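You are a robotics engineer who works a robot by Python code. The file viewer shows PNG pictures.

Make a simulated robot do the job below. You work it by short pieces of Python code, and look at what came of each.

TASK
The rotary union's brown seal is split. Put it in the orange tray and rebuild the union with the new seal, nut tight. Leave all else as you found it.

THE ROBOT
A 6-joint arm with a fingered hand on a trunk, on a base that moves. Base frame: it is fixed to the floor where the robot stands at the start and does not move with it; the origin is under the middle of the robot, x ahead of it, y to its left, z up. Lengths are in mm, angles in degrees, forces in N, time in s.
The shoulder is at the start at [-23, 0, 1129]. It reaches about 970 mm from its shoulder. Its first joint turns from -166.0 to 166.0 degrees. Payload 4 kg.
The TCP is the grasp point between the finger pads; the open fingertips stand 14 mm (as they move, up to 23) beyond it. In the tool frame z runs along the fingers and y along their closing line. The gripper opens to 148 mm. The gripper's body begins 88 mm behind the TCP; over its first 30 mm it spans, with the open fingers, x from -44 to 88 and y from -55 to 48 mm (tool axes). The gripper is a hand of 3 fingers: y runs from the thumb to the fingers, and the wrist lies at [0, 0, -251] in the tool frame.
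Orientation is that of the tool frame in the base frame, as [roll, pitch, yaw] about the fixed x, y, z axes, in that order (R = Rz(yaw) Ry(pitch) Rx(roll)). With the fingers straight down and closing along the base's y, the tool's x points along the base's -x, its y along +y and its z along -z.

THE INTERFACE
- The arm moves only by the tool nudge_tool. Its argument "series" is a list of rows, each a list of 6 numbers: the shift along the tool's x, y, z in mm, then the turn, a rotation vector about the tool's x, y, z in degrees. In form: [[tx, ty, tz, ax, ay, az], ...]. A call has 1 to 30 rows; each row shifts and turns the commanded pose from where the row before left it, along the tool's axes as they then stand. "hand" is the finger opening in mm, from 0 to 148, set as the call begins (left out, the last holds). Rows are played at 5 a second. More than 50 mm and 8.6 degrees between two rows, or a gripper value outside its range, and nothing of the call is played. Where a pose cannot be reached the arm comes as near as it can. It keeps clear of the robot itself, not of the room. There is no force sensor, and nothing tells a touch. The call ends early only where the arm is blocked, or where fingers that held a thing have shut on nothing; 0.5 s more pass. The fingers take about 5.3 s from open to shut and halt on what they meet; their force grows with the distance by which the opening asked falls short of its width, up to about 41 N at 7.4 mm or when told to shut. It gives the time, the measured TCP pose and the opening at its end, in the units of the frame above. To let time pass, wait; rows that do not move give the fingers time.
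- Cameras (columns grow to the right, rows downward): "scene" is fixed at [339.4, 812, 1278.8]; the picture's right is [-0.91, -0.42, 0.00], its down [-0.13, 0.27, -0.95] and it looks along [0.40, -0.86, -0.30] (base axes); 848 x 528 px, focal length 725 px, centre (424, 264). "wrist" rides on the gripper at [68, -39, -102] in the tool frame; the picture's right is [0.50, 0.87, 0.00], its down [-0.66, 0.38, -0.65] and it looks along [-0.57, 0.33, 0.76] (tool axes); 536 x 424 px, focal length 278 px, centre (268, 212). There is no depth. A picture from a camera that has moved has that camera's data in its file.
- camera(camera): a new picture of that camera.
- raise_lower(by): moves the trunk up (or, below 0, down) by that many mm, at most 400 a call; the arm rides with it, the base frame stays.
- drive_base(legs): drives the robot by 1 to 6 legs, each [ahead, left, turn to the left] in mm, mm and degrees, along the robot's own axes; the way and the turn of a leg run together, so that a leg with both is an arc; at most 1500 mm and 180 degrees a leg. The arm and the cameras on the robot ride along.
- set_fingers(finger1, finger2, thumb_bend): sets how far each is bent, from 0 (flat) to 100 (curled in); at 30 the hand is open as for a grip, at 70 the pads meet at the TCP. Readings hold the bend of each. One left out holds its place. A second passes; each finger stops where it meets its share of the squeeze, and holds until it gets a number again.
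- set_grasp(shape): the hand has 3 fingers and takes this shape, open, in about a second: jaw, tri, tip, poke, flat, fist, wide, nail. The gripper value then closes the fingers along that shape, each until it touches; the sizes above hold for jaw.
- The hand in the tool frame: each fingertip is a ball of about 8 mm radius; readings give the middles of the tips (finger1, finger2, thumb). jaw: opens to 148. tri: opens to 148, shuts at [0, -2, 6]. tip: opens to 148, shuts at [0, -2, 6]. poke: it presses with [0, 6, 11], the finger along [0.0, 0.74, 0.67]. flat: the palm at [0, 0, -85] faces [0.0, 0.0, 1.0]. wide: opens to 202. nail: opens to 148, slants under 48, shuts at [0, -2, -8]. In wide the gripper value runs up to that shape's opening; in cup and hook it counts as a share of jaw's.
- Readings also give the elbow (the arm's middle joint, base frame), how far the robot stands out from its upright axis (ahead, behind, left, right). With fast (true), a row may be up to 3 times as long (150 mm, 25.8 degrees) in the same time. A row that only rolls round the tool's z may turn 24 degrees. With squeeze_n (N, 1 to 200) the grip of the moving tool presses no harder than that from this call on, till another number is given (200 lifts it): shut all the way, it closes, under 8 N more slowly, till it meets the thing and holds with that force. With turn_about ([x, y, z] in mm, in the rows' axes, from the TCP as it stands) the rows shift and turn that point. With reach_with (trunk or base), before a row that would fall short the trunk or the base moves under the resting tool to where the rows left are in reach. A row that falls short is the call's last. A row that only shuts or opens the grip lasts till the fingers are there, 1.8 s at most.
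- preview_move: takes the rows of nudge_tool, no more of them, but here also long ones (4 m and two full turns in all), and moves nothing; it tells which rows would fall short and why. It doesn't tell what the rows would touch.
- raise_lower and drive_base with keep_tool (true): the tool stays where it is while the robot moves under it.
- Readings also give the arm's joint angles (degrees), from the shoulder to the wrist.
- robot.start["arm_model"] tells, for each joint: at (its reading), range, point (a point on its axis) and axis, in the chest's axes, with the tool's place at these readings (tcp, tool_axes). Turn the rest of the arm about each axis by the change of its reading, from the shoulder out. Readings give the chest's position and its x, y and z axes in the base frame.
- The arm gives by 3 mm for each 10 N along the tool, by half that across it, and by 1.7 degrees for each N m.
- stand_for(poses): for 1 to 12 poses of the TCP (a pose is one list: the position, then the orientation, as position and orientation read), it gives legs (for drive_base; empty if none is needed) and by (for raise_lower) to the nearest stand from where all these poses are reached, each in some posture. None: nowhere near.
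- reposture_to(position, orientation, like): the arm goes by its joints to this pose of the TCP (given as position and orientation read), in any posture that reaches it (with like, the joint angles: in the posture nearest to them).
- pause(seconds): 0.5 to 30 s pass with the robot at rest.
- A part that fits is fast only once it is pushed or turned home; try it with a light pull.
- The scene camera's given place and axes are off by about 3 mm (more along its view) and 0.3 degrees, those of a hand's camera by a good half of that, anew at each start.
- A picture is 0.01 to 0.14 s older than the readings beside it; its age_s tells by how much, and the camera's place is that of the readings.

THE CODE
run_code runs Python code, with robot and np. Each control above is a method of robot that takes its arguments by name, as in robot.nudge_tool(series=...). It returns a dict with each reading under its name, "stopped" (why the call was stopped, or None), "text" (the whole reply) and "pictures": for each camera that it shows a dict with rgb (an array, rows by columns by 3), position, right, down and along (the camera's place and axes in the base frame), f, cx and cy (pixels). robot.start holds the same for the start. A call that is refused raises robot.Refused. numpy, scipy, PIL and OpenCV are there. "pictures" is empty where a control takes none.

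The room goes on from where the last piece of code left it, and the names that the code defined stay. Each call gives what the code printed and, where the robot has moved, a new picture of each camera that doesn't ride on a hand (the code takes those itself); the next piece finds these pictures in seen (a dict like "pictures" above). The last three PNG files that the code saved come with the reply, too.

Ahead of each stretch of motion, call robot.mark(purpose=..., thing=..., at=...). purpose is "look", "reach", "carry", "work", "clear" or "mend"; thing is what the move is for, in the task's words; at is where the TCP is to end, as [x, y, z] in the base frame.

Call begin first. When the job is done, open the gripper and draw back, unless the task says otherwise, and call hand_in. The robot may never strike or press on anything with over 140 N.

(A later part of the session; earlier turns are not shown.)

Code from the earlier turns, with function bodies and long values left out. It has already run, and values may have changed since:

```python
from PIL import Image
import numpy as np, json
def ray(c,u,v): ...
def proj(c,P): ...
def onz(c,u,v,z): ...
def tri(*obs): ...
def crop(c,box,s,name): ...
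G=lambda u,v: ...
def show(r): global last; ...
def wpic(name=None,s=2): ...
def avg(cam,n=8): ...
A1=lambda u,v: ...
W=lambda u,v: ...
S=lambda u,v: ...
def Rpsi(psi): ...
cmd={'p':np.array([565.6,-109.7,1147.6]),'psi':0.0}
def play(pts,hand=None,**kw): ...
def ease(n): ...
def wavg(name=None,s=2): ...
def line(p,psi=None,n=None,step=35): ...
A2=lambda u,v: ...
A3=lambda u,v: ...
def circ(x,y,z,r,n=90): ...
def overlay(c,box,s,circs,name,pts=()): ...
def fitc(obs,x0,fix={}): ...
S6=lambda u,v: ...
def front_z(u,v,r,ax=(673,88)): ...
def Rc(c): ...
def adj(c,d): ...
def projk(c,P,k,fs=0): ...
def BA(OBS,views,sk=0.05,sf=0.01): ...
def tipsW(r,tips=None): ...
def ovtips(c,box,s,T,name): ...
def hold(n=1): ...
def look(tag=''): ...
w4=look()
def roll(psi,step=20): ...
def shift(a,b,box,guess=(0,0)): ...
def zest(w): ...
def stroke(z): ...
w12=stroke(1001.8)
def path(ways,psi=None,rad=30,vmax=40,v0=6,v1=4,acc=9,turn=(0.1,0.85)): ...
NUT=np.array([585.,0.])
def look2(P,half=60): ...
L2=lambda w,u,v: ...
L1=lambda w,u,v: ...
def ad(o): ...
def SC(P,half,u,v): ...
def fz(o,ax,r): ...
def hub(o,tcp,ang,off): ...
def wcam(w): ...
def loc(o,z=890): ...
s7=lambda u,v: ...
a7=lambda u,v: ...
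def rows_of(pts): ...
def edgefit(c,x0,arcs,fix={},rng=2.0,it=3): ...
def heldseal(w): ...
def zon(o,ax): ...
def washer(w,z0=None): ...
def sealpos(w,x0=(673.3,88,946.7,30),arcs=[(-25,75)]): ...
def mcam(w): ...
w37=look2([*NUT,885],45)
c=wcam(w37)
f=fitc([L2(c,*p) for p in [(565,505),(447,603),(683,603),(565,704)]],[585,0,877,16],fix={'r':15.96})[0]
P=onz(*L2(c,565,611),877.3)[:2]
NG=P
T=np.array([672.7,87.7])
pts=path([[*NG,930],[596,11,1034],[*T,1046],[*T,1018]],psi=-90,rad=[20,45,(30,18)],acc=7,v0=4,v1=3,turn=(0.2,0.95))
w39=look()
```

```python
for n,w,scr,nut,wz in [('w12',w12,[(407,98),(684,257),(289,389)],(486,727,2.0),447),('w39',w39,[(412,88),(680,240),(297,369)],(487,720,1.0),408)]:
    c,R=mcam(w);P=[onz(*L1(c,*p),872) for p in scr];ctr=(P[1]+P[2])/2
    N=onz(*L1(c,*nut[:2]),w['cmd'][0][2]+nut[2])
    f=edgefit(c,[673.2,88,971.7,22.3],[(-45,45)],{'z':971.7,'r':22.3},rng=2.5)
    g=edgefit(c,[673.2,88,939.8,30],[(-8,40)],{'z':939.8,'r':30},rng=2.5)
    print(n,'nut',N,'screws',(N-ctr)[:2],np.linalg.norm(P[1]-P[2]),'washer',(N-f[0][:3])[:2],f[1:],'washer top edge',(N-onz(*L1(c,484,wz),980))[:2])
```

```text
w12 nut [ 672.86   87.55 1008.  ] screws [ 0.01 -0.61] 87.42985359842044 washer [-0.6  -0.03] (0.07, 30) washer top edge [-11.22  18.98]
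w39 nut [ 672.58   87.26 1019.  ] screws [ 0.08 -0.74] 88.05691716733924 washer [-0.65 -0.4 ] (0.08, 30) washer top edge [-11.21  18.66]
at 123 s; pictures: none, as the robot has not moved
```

```python
T=np.array([672.7,87.9])
r=play([np.r_[T,z,-90] for z in (1016,1014,1012,1009.5,1007)])
w40=look();zest(w40)
if r['position'][2]<1009:
    r=play([np.r_[T,z,-90] for z in (1004,1001.5,999.3)])
    w41=look();zest(w41)
```

```text
{'stopped': None, 'clock': 124.2, 'position': [672.1, 87.7, 1006.9], 'orientation': [-179.7, -0.1, -89.6], 'gripper_width': 25.7, 'bend': [64.0, 63.0, 63.0], 'fingertips': [[17.2, 10.3, 4.8], [-17.9, 10.4, 6.2], [-0.5, -19.7, 4.7]], 'joint angles': [-10.1, 23.6, 0.0, 95.4, -1.8, 53.5, -169.2]}
 cmd [ 672.7   87.9 1007. ] -90.0  meas-cmd [-0.6 -0.2 -0.1] rot err [-0.1 -0.3  0.4] chest [123.4, -0.7, 1132.3]
z lag 0.7036650223299985
{'stopped': None, 'clock': 125.2, 'position': [673.7, 88.4, 1000.7], 'orientation': [-179.6, 0.0, -89.6], 'gripper_width': 25.6, 'bend': [64.0, 63.0, 63.0], 'fingertips': [[17.2, 10.3, 4.8], [-17.9, 10.4, 6.2], [0.0, -19.7, 5.6]], 'joint angles': [-10.1, 23.9, 0.0, 95.7, -1.8, 52.7, -169.3]}
 cmd [672.7  87.9 999.3] -90.0  meas-cmd [1.  0.5 1.4] rot err [ 0.  -0.4  0.4] chest [123.4, -0.6, 1132.4]
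z lag 3.2423290169253765
at 125 s; pictures: scene, a.png, s.png
```

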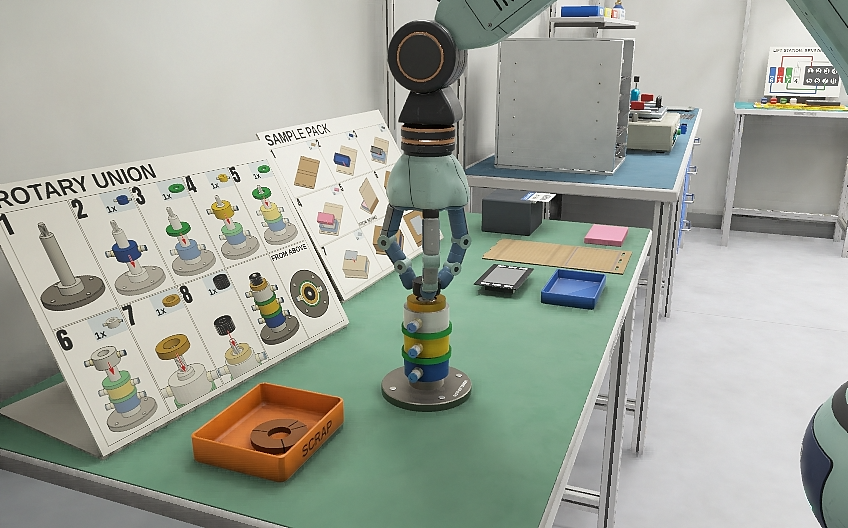

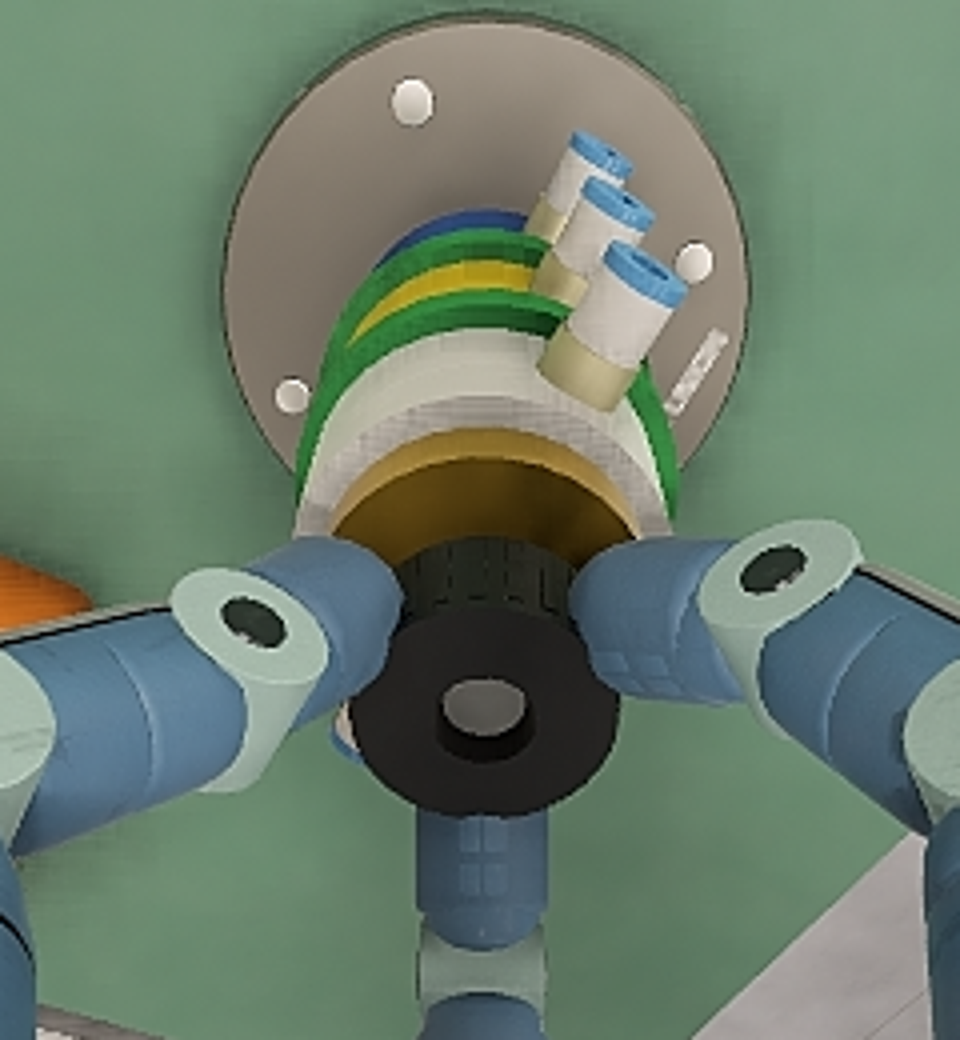

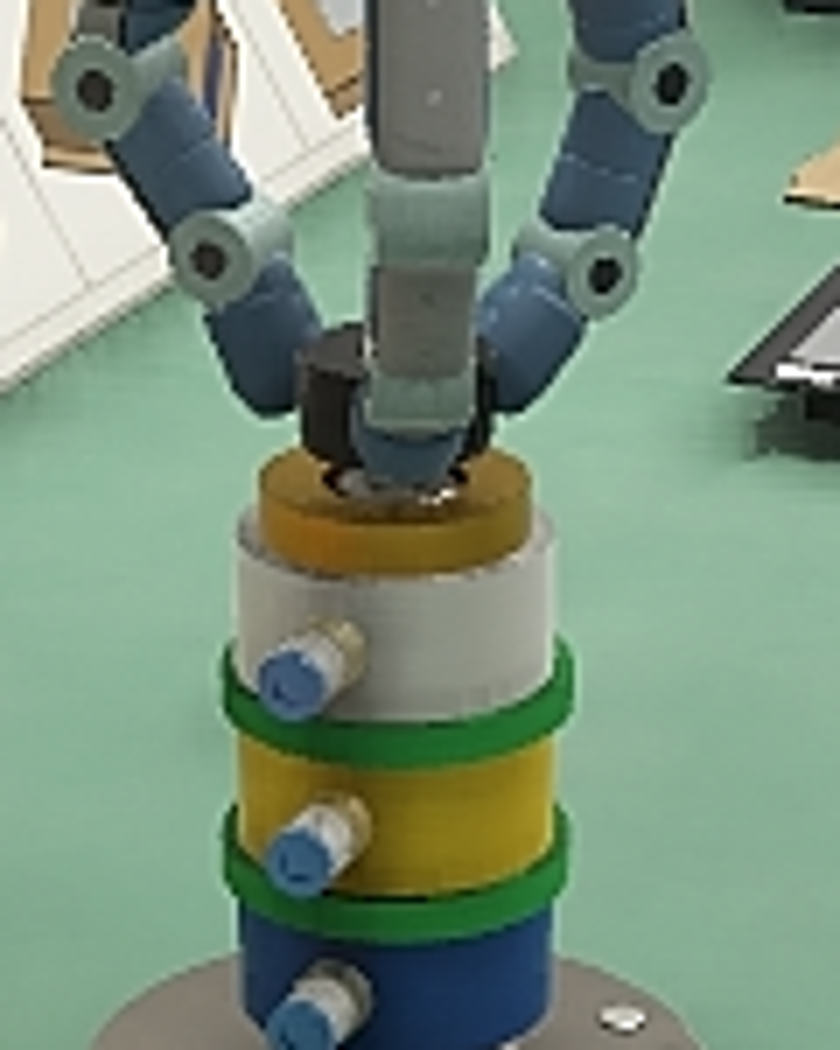

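```python
robot.mark(purpose='work',thing='nut of the rotary union',at=[672.7,87.9,999.3])
r=play([np.r_[T,999.3,a] for a in [-82,-68]+list(np.linspace(-68,245,16)[1:])])
w42=look();zest(w42)
```

```text
{'stopped': None, 'clock': 129.0, 'position': [673.5, 88.8, 999.4], 'orientation': [-179.7, 0.2, -64.7], 'gripper_width': 25.7, 'bend': [64.0, 64.0, 63.0], 'fingertips': [[18.2, 9.5, 5.2], [-17.3, 10.0, 5.1], [0.0, -19.7, 5.6]], 'joint angles': [-10.0, 24.1, 0.0, 95.6, -1.4, 52.7, 165.5]}
 cmd [672.7  87.9 999.3] 245.0  meas-cmd [0.8 0.9 0.1] rot err [ 0.31 -0.19  0.3 ] chest [123.2, -0.7, 1132.4]
z lag 1.8515771174819022
at 129 s; pictures: scene, a.png, s.png
```

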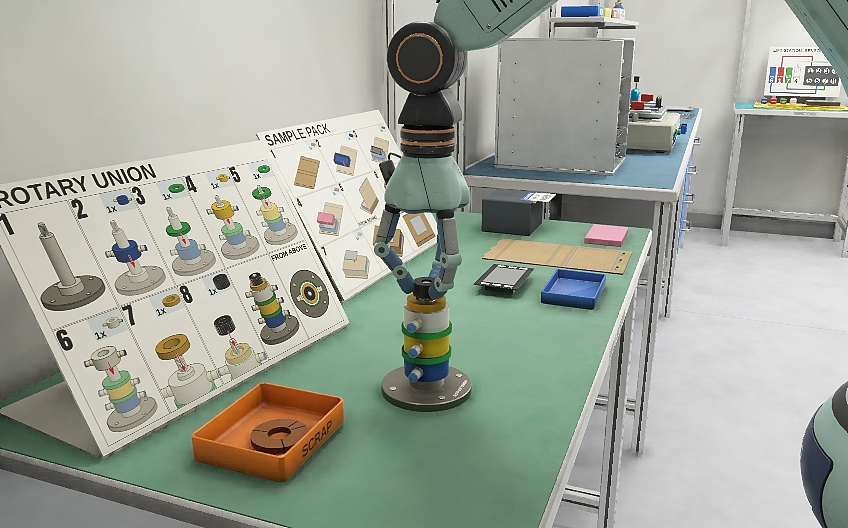

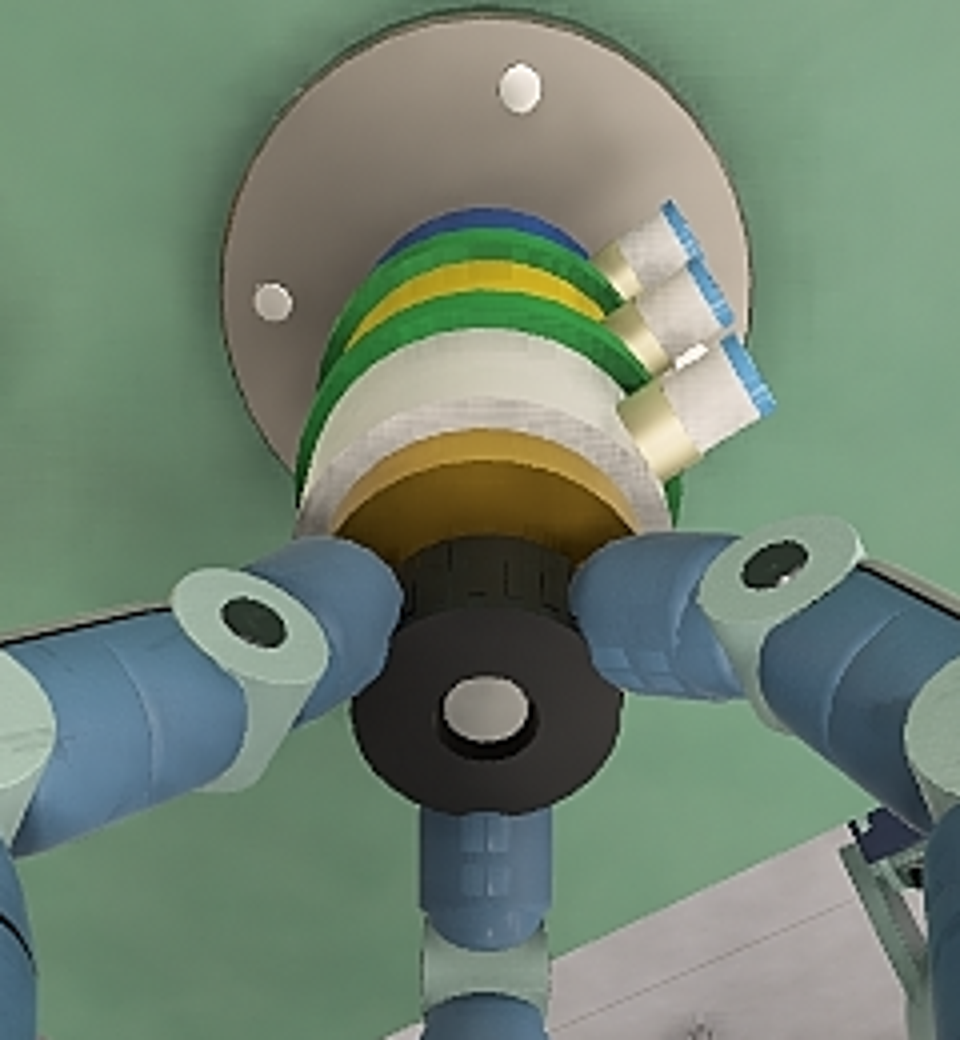

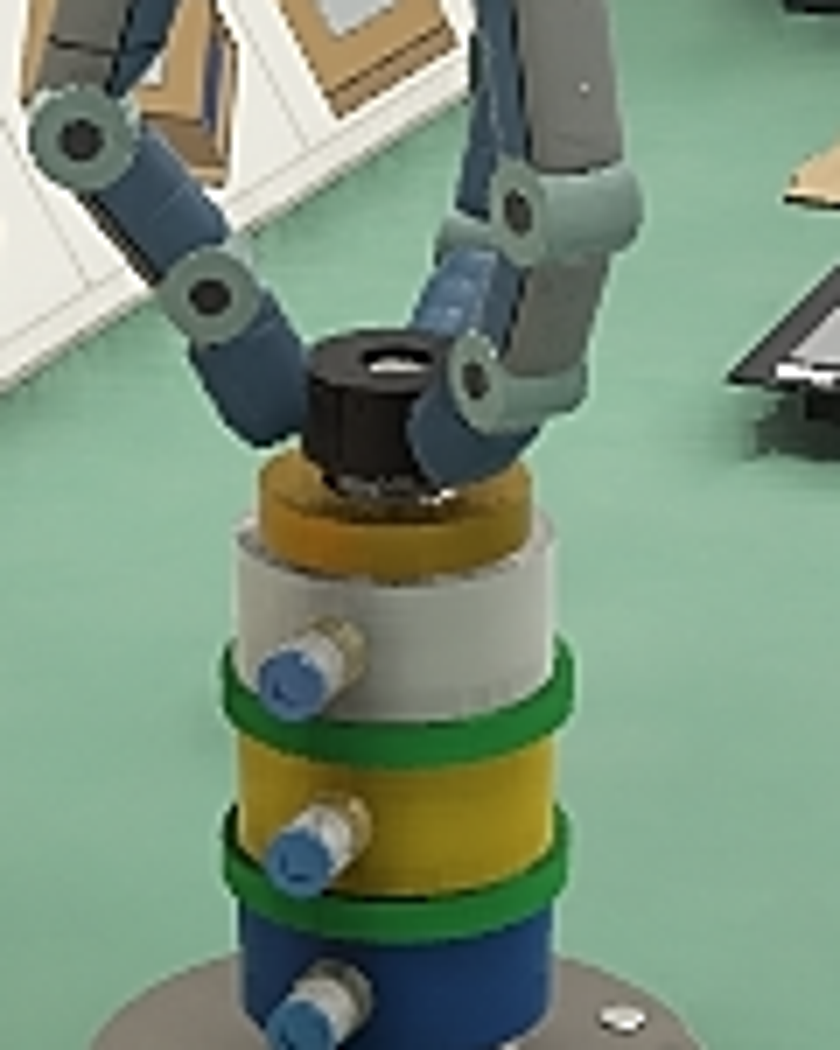

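```python
T=np.array([672.8,87.8])
def tstroke(z,a0=-90,a1=245):
    robot.mark(purpose='work',thing='nut of the rotary union',at=[*map(float,T),z-2])
    p0=cmd['psi'];n=int(np.ceil(abs(p0-a0)/22.5))
    play([np.r_[T,z,p0]]*3+[np.r_[T,z,a] for a in np.linspace(p0,a0,n+1)[1:]],hand=42)
    play(hold(1),hand=0,squeeze_n=200)
    n=int(np.ceil(abs(a1-a0-14)/22.5))
    r=play([np.r_[T,z-1,a0+6],np.r_[T,z-2,a0+14]]+[np.r_[T,z-2,a] for a in np.linspace(a0+14,a1,n+1)[1:]])
    w=look();zest(w);return w,r
w43,r=tstroke(1000.5)
if not r['stopped']: w44,r=tstroke(999.3)
```

```text
{'stopped': None, 'clock': 133.2, 'position': [674.4, 87.1, 999.3], 'orientation': [-179.9, 0.1, -89.7], 'gripper_width': 43.2, 'bend': [59.0, 59.0, 58.0], 'fingertips': [[25.9, 15.0, 6.1], [-25.0, 14.3, 6.1], [0.3, -28.9, 6.1]], 'joint angles': [-9.8, 24.2, 0.0, 95.5, -1.3, 52.9, -169.7]}
 cmd [ 672.8   87.8 1000.5] -90.0  meas-cmd [ 1.6 -0.7 -1.2] rot err [ 0.1 -0.1  0.3] chest [123.4, -0.6, 1132.4]
{'stopped': None, 'clock': 134.7, 'position': [674.1, 86.8, 998.8], 'orientation': [179.9, 0.2, -89.7], 'gripper_width': 26.4, 'bend': [64.0, 63.0, 63.0], 'fingertips': [[16.0, 10.5, 4.7], [-17.8, 10.9, 4.8], [-0.6, -20.1, 4.7]], 'joint angles': [-9.8, 24.3, 0.0, 95.5, -1.4, 53.0, -169.7]}
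 cmd [ 672.8   87.8 1000.5] -90.0  meas-cmd [ 1.3 -1.  -1.7] rot err [0.2 0.1 0.3] chest [123.5, -0.8, 1132.3]
{'stopped': None, 'clock': 138.6, 'position': [675.1, 88.9, 997.8], 'orientation': [179.9, 0.1, -64.8], 'gripper_width': 26.5, 'bend': [64.0, 64.0, 63.0], 'fingertips': [[16.0, 10.5, 4.7], [-17.3, 10.3, 4.6], [-0.5, -17.9, 5.0]], 'joint angles': [-9.9, 24.5, 0.0, 95.4, -1.5, 52.9, 165.4]}
 cmd [672.8  87.8 998.5] 245.0  meas-cmd [ 2.3  1.1 -0.7] rot err [0.05 0.13 0.2 ] chest [123.8, -0.6, 1132.4]
z lag -0.21834758553622147
{'stopped': None, 'clock': 143.2, 'position': [673.8, 88.4, 998.5], 'orientation': [180.0, 0.3, -89.5], 'gripper_width': 43.1, 'bend': [59.0, 59.0, 58.0], 'fingertips': [[24.8, 14.2, 6.0], [-25.2, 15.3, 5.6], [-0.8, -29.1, 5.2]], 'joint angles': [-9.9, 24.4, 0.0, 95.4, -1.4, 53.0, -169.8]}
 cmd [672.8  87.8 999.3] -90.0  meas-cmd [ 1.   0.6 -0.8] rot err [0.3 0.  0.5] chest [123.5, -0.6, 1132.4]
{'stopped': None, 'clock': 145.0, 'position': [673.5, 87.8, 997.7], 'orientation': [180.0, 0.1, -89.9], 'gripper_width': 29.6, 'bend': [64.0, 64.0, 62.0], 'fingertips': [[17.4, 10.1, 5.1], [-17.9, 10.0, 5.0], [-0.2, -20.2, 4.3]], 'joint angles': [-9.9, 24.4, 0.0, 95.5, -1.3, 52.8, -169.5]}
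 cmd [672.8  87.8 999.3] -90.0  meas-cmd [ 0.7  0.  -1.6] rot err [0.1 0.  0.1] chest [123.8, -0.6, 1132.3]
{'stopped': None, 'clock': 149.4, 'position': [673.9, 88.7, 995.9], 'orientation': [179.6, 0.0, -64.6], 'gripper_width': 29.4, 'bend': [64.0, 64.0, 62.0], 'fingertips': [[17.4, 10.1, 5.1], [-17.4, 9.5, 5.1], [-0.2, -20.2, 4.3]], 'joint angles': [-10.0, 24.7, 0.0, 95.3, -1.7, 53.0, 165.6]}
 cmd [672.8  87.8 997.3] 245.0  meas-cmd [ 1.1  0.9 -1.4] rot err [-0.17  0.36  0.4 ] chest [123.7, -0.5, 1132.3]
z lag -0.180869923915301
at 149 s; pictures: scene, a.png, s.png
```

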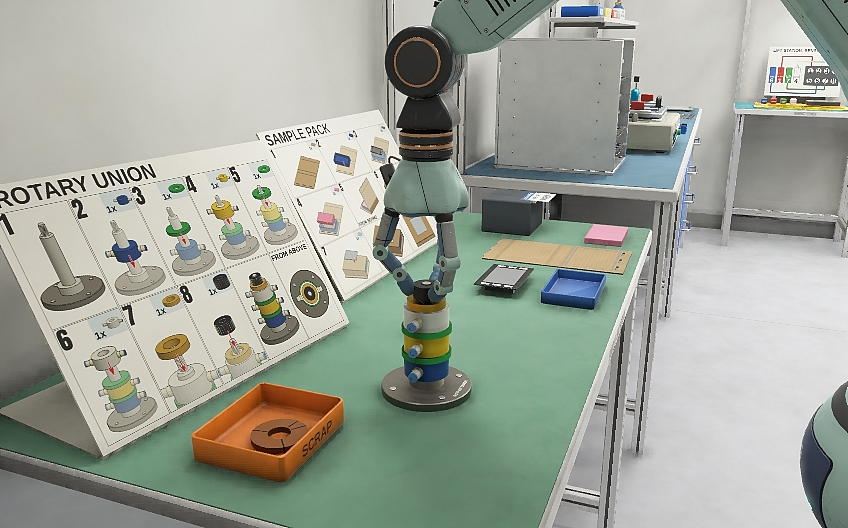

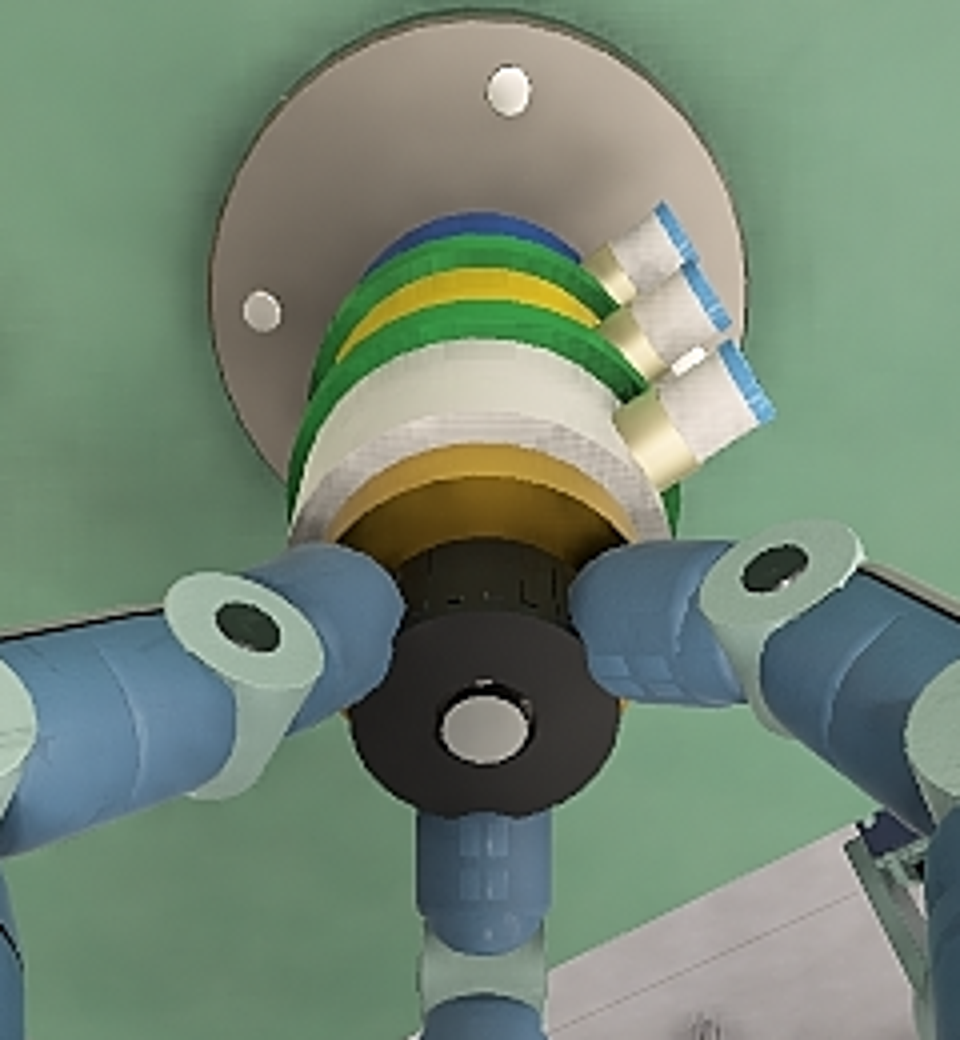

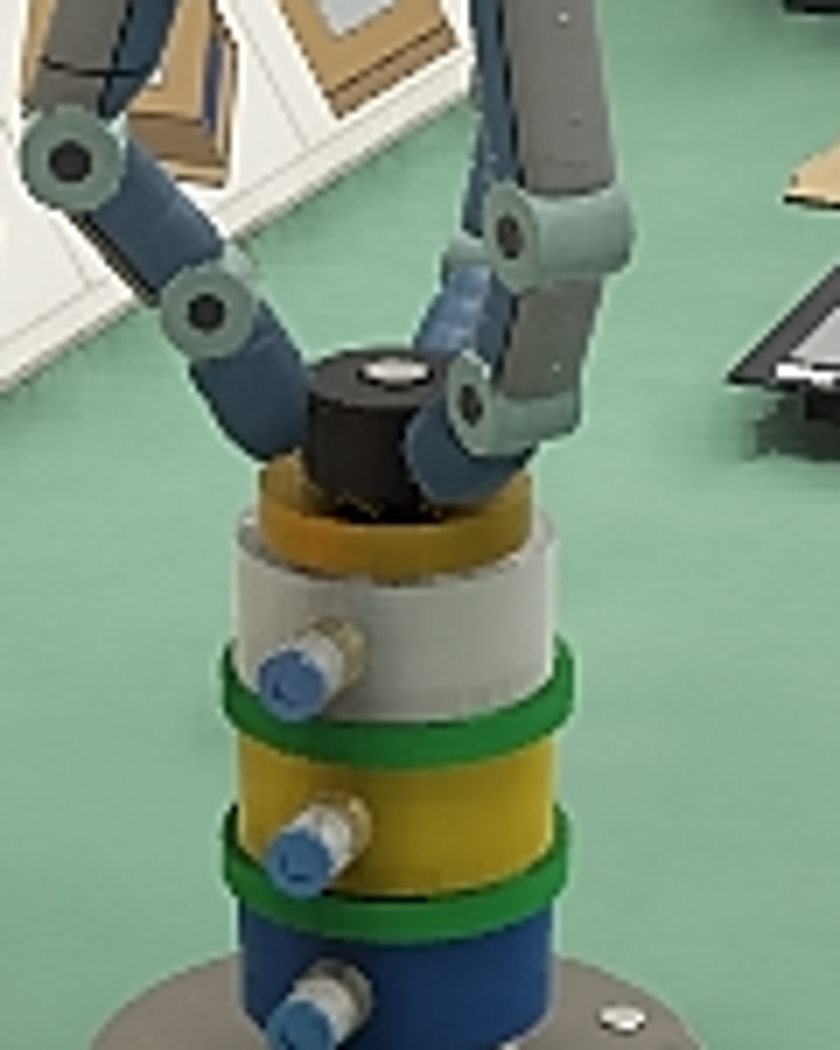

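```python
w45,r=tstroke(998.3)
```

```text
{'stopped': None, 'clock': 154.7, 'position': [673.2, 88.9, 997.6], 'orientation': [179.8, 0.0, -89.6], 'gripper_width': 42.7, 'bend': [59.0, 59.0, 58.0], 'fingertips': [[26.0, 14.5, 5.9], [-25.9, 13.8, 5.6], [0.1, -29.0, 6.0]], 'joint angles': [-10.0, 24.4, 0.0, 95.5, -1.5, 52.9, -169.5]}
 cmd [672.8  87.8 998.3] -90.0  meas-cmd [ 0.4  1.1 -0.7] rot err [-0.   0.2  0.4] chest [123.4, -0.7, 1132.4]
{'stopped': None, 'clock': 156.0, 'position': [674.1, 88.8, 996.9], 'orientation': [179.8, 0.0, -89.7], 'gripper_width': 26.9, 'bend': [64.0, 64.0, 63.0], 'fingertips': [[17.1, 9.8, 4.4], [-18.2, 10.2, 5.5], [0.1, -20.6, 4.2]], 'joint angles': [-10.0, 24.5, 0.0, 95.5, -1.5, 52.8, -169.4]}
 cmd [672.8  87.8 998.3] -90.0  meas-cmd [ 1.3  1.  -1.4] rot err [-0.   0.2  0.3] chest [123.7, -0.7, 1132.3]
{'stopped': None, 'clock': 160.0, 'position': [672.9, 89.2, 994.7], 'orientation': [-180.0, 0.1, -64.9], 'gripper_width': 27.1, 'bend': [64.0, 64.0, 63.0], 'fingertips': [[17.1, 11.6, 5.0], [-17.3, 10.5, 4.4], [0.7, -18.6, 4.7]], 'joint angles': [-10.0, 24.6, 0.0, 95.6, -1.5, 52.5, 165.7]}
 cmd [672.8  87.8 996.3] 245.0  meas-cmd [ 0.1  1.4 -1.6] rot err [0.09 0.04 0.1 ] chest [124.5, -0.5, 1132.6]
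z lag -0.2991182161520572
at 160 s; pictures: scene, a.png, s.png
```

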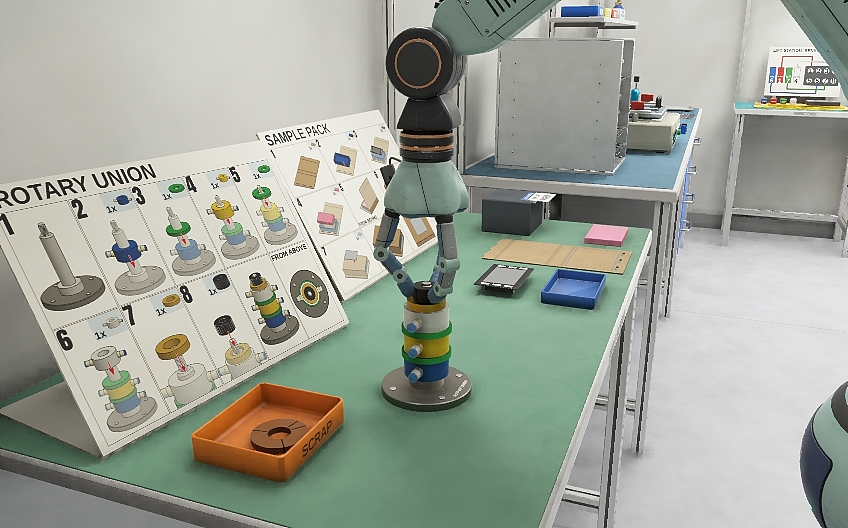

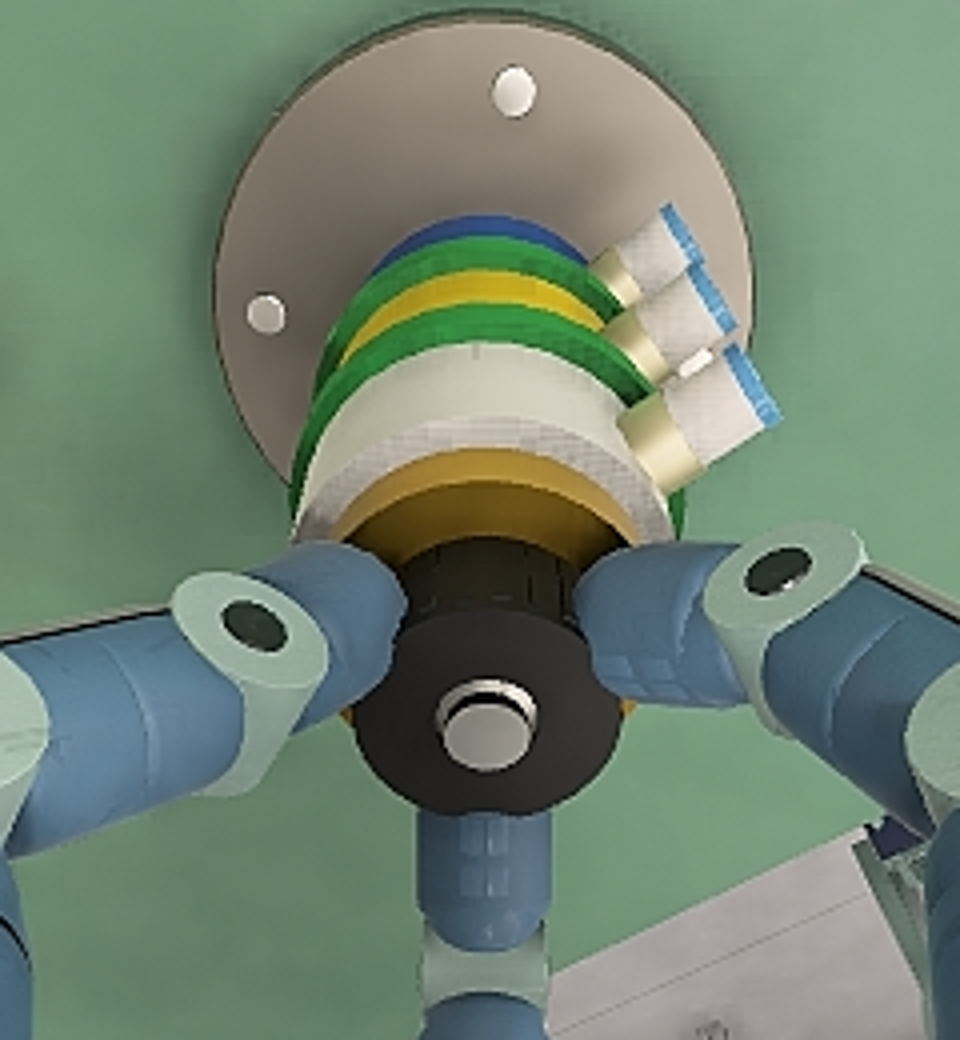

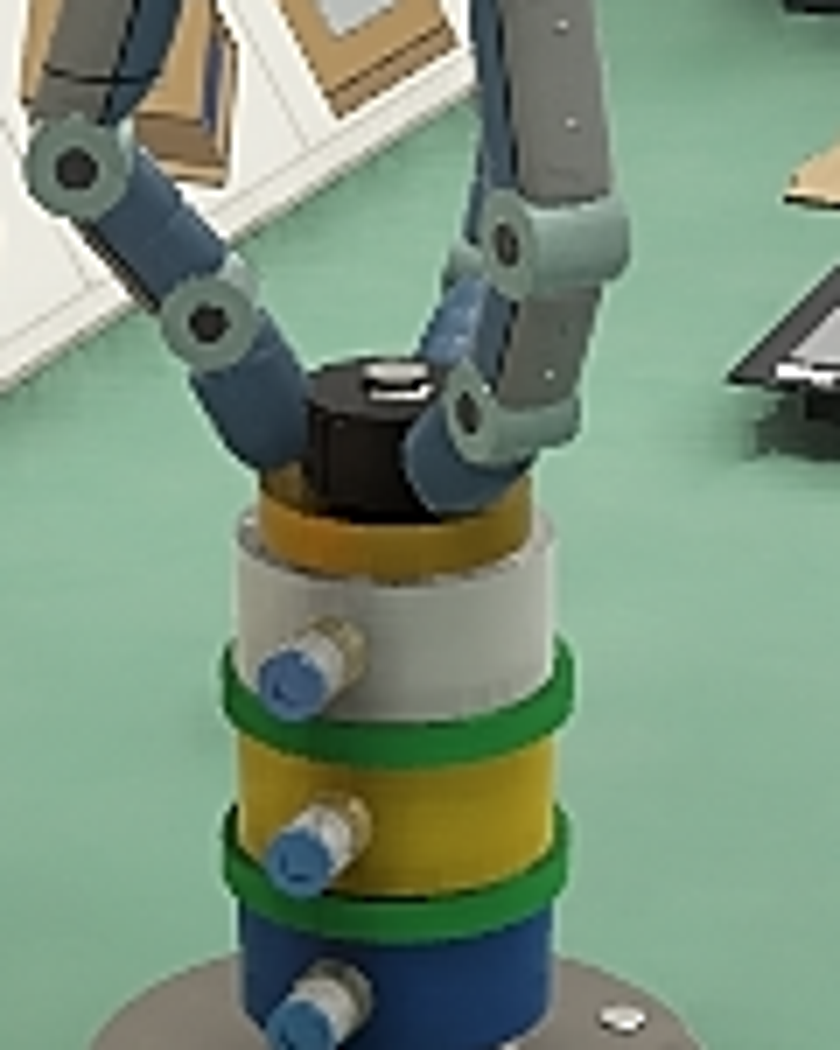

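```python
z=997.3
robot.mark(purpose='work',thing='nut of the rotary union',at=[*map(float,T),996])
play([np.r_[T,z,245]]*3+[np.r_[T,z,a] for a in np.linspace(245,45,10)[1:]],hand=42)
play(hold(2),hand=0,squeeze_n=200)
K=[wavg()]
r=play([np.r_[T,z-1.2,a] for a in (52,66,82,98,112,125)])
K.append(look())
def strip(ws,name='t.png'):
    ims=[]
    for w in ws:
        a=w['rgbf'][145:232,235:308];a=np.clip((a/255)**0.55*330,0,255).astype(np.uint8)
        ims.append(Image.fromarray(a).resize((73*6,87*6),Image.BICUBIC))
    n=min(3,len(ims));C=Image.new('RGB',(ims[0].width*n,ims[0].height*((len(ims)+2)//3)))
    for i,m in enumerate(ims):C.paste(m,(i%3*m.width,i//3*m.height))
    C.save(name)
strip([w4]+K)
```

```text
{'stopped': None, 'clock': 163.4, 'position': [674.1, 86.7, 996.8], 'orientation': [179.9, 0.1, 135.4], 'gripper_width': 43.3, 'bend': [59.0, 59.0, 58.0], 'fingertips': [[25.3, 14.9, 5.7], [-24.1, 15.9, 5.5], [0.2, -29.6, 4.7]], 'joint angles': [-9.9, 24.4, 0.0, 95.8, -1.7, 52.4, -34.4]}
 cmd [672.8  87.8 997.3] 45.0  meas-cmd [ 1.3 -1.1 -0.5] rot err [ 0.   -0.14  0.4 ] chest [124.0, -0.6, 1132.6]
{'stopped': None, 'clock': 165.1, 'position': [673.2, 87.5, 995.7], 'orientation': [179.9, 0.0, 134.9], 'gripper_width': 27.4, 'bend': [63.0, 64.0, 63.0], 'fingertips': [[18.2, 11.4, 4.9], [-17.2, 9.8, 4.9], [0.6, -17.8, 4.0]], 'joint angles': [-9.9, 24.4, 0.0, 96.0, -1.7, 52.2, -34.1]}
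 cmd [672.8  87.8 997.3] 45.0  meas-cmd [ 0.4 -0.3 -1.6] rot err [ 0.07 -0.07 -0.1 ] chest [124.1, -0.7, 1132.5]
{'stopped': None, 'clock': 166.6, 'position': [672.8, 88.9, 994.9], 'orientation': [179.9, 0.1, 55.0], 'gripper_width': 27.8, 'bend': [64.0, 64.0, 63.0], 'fingertips': [[17.5, 9.7, 4.9], [-17.2, 9.8, 4.9], [-0.9, -19.2, 4.6]], 'joint angles': [-10.1, 24.5, 0.0, 95.9, -1.8, 52.4, 46.0]}
 cmd [672.8  87.8 996.1] 125.0  meas-cmd [ 0.   1.1 -1.2] rot err [-0.14 -0.02  0.  ] chest [122.4, 0.4, 1133.2]
at 167 s; pictures: scene, a.png, s.png, t.png
```

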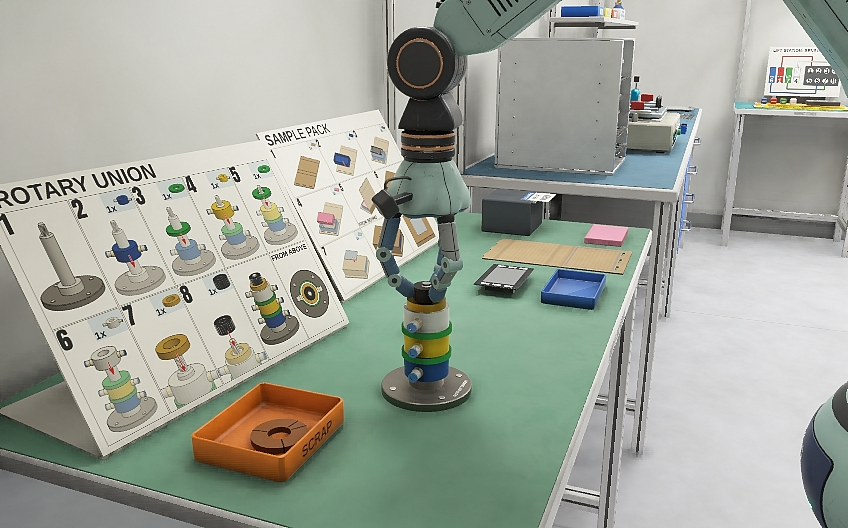

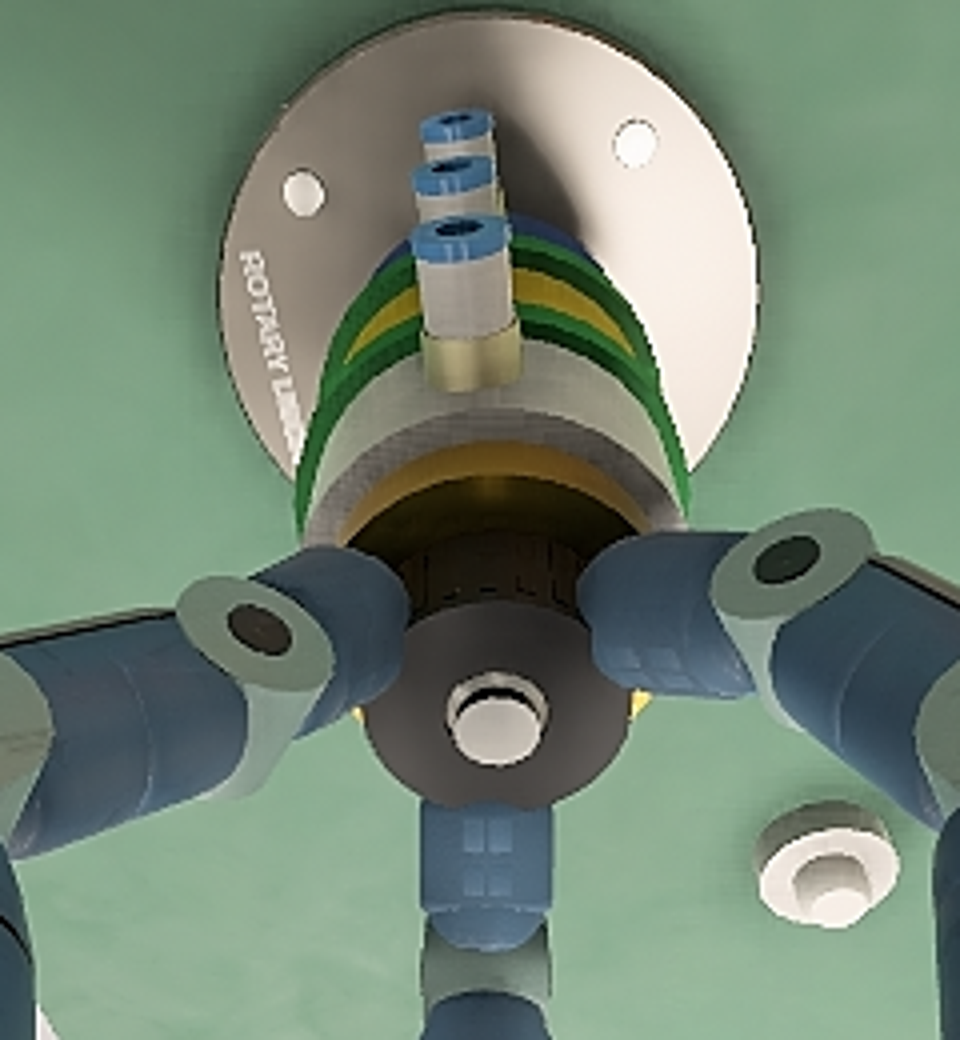

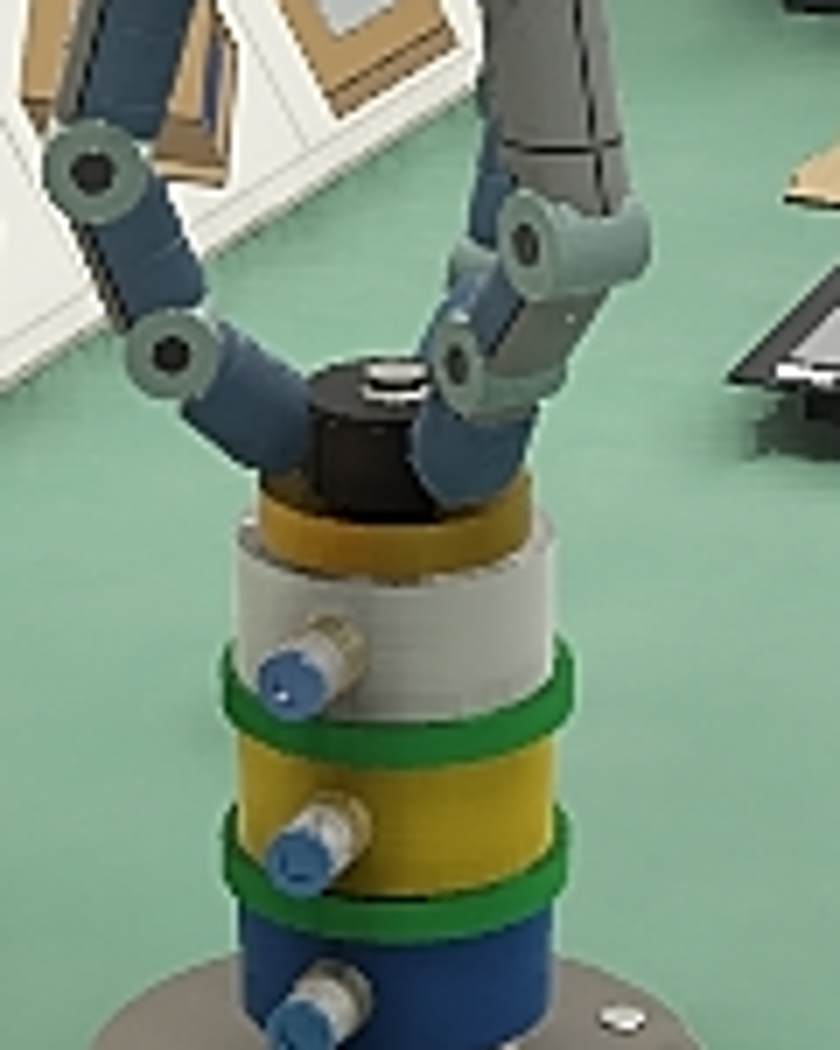

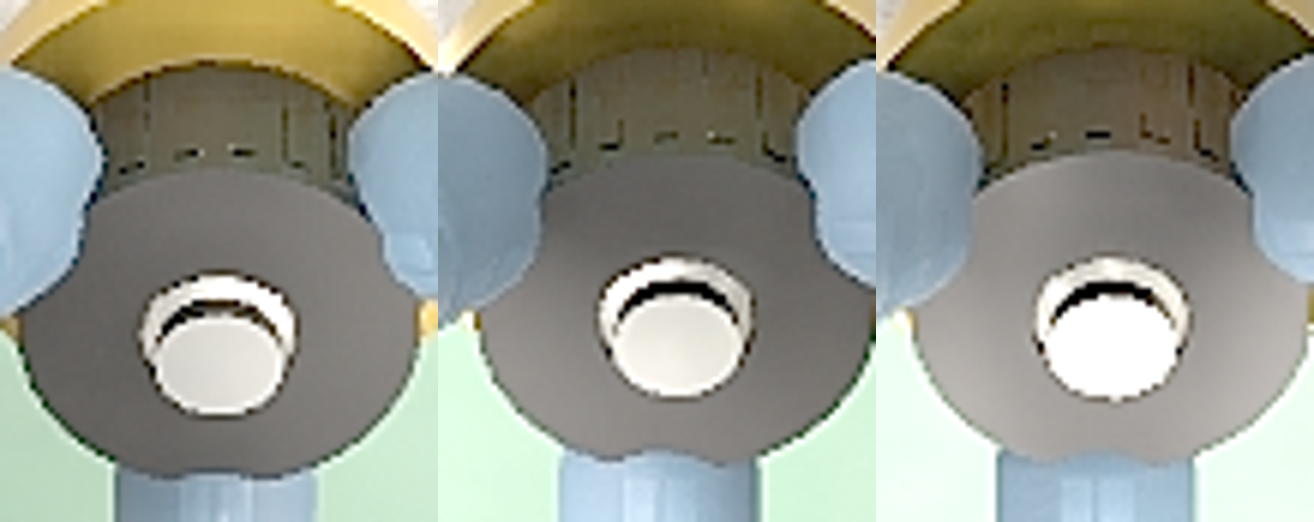

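```python
r=play([np.r_[T,z-1.2,a] for a in (132,139,146,152)])
K.append(look());strip([w4]+K)
```

```text
{'stopped': None, 'clock': 167.8, 'position': [672.9, 89.4, 994.9], 'orientation': [179.8, 0.1, 28.1], 'gripper_width': 27.8, 'bend': [64.0, 64.0, 63.0], 'fingertips': [[17.5, 9.7, 4.9], [-17.2, 9.8, 4.9], [-0.9, -19.2, 4.6]], 'joint angles': [-10.2, 24.5, 0.0, 95.8, -2.0, 52.5, 73.3]}
 cmd [672.8  87.8 996.1] 152.0  meas-cmd [ 0.1  1.6 -1.2] rot err [-0.22 -0.01  0.1 ] chest [122.8, 0.5, 1133.2]
at 168 s; pictures: scene, a.png, s.png, t.png
```

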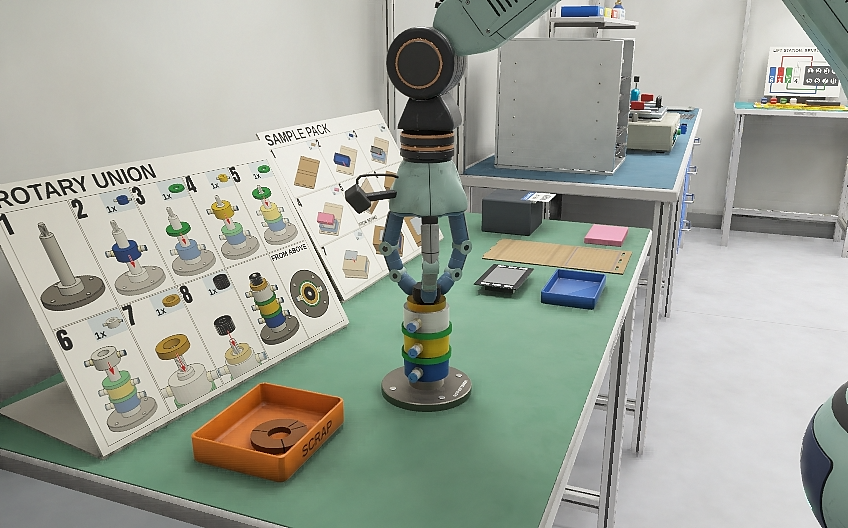

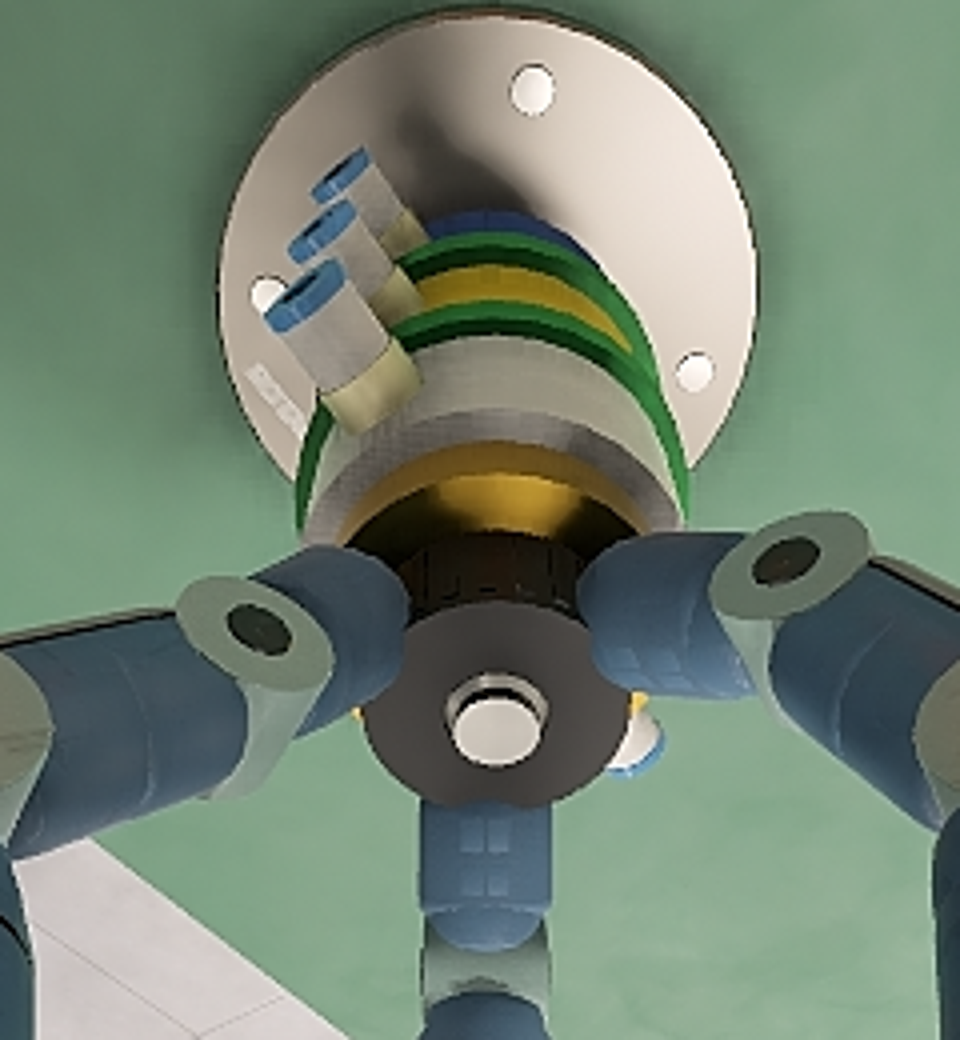

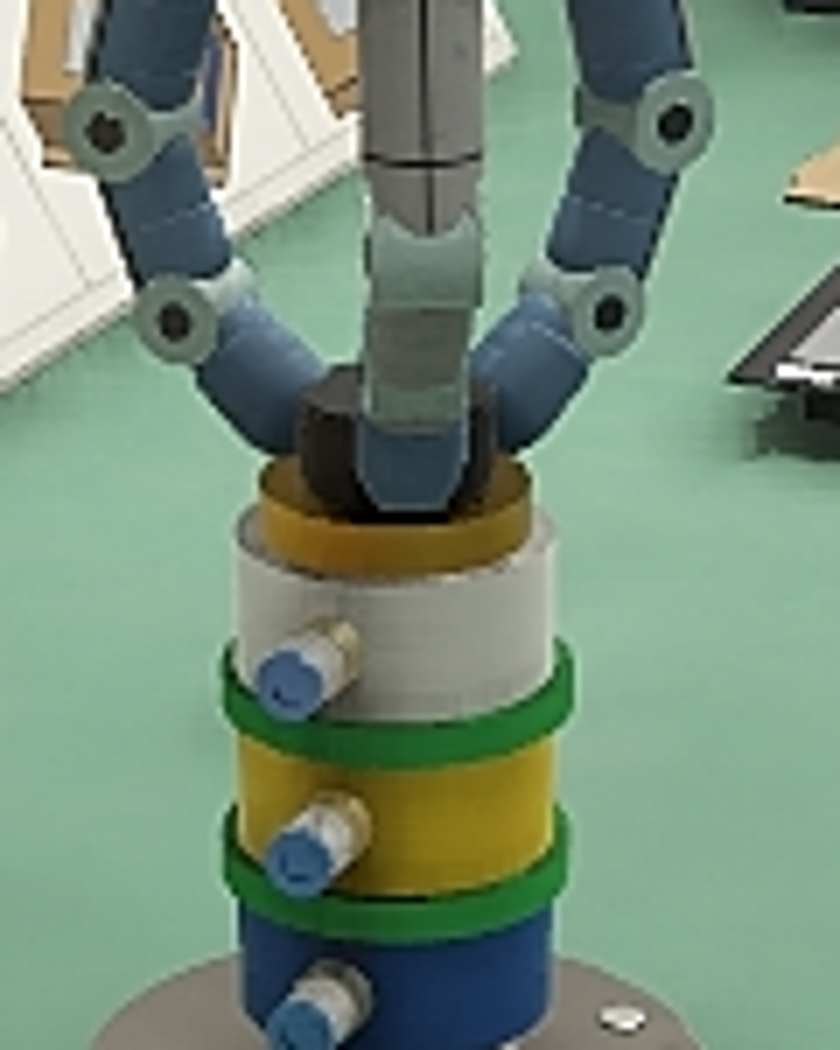

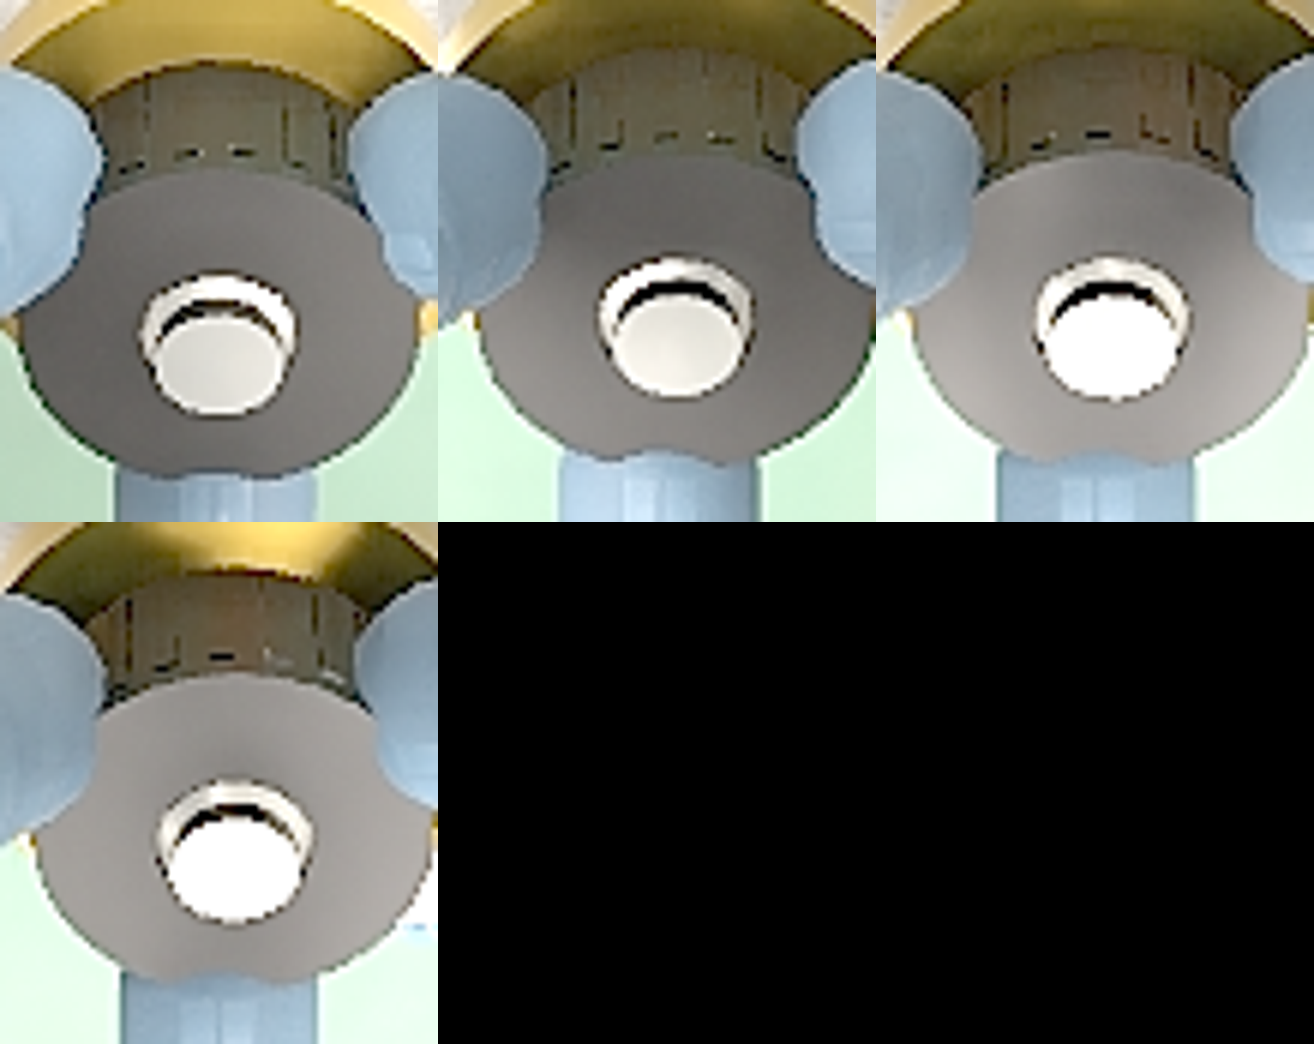

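```python
r=play([np.r_[T,z-1.2,a] for a in (157,162,166)])
K.append(look());strip([w4]+K)
```

```text
{'stopped': None, 'clock': 168.9, 'position': [672.7, 89.3, 994.7], 'orientation': [-179.9, 0.1, 14.1], 'gripper_width': 27.8, 'bend': [64.0, 64.0, 63.0], 'fingertips': [[17.5, 9.7, 4.9], [-17.2, 9.8, 4.9], [-0.9, -19.2, 4.6]], 'joint angles': [-10.0, 24.6, 0.0, 95.8, -1.5, 52.5, 86.7]}
 cmd [672.8  87.8 996.1] 166.0  meas-cmd [-0.1  1.5 -1.4] rot err [0.07 0.12 0.1 ] chest [122.6, 0.6, 1133.2]
at 169 s; pictures: scene, a.png, s.png, t.png
```

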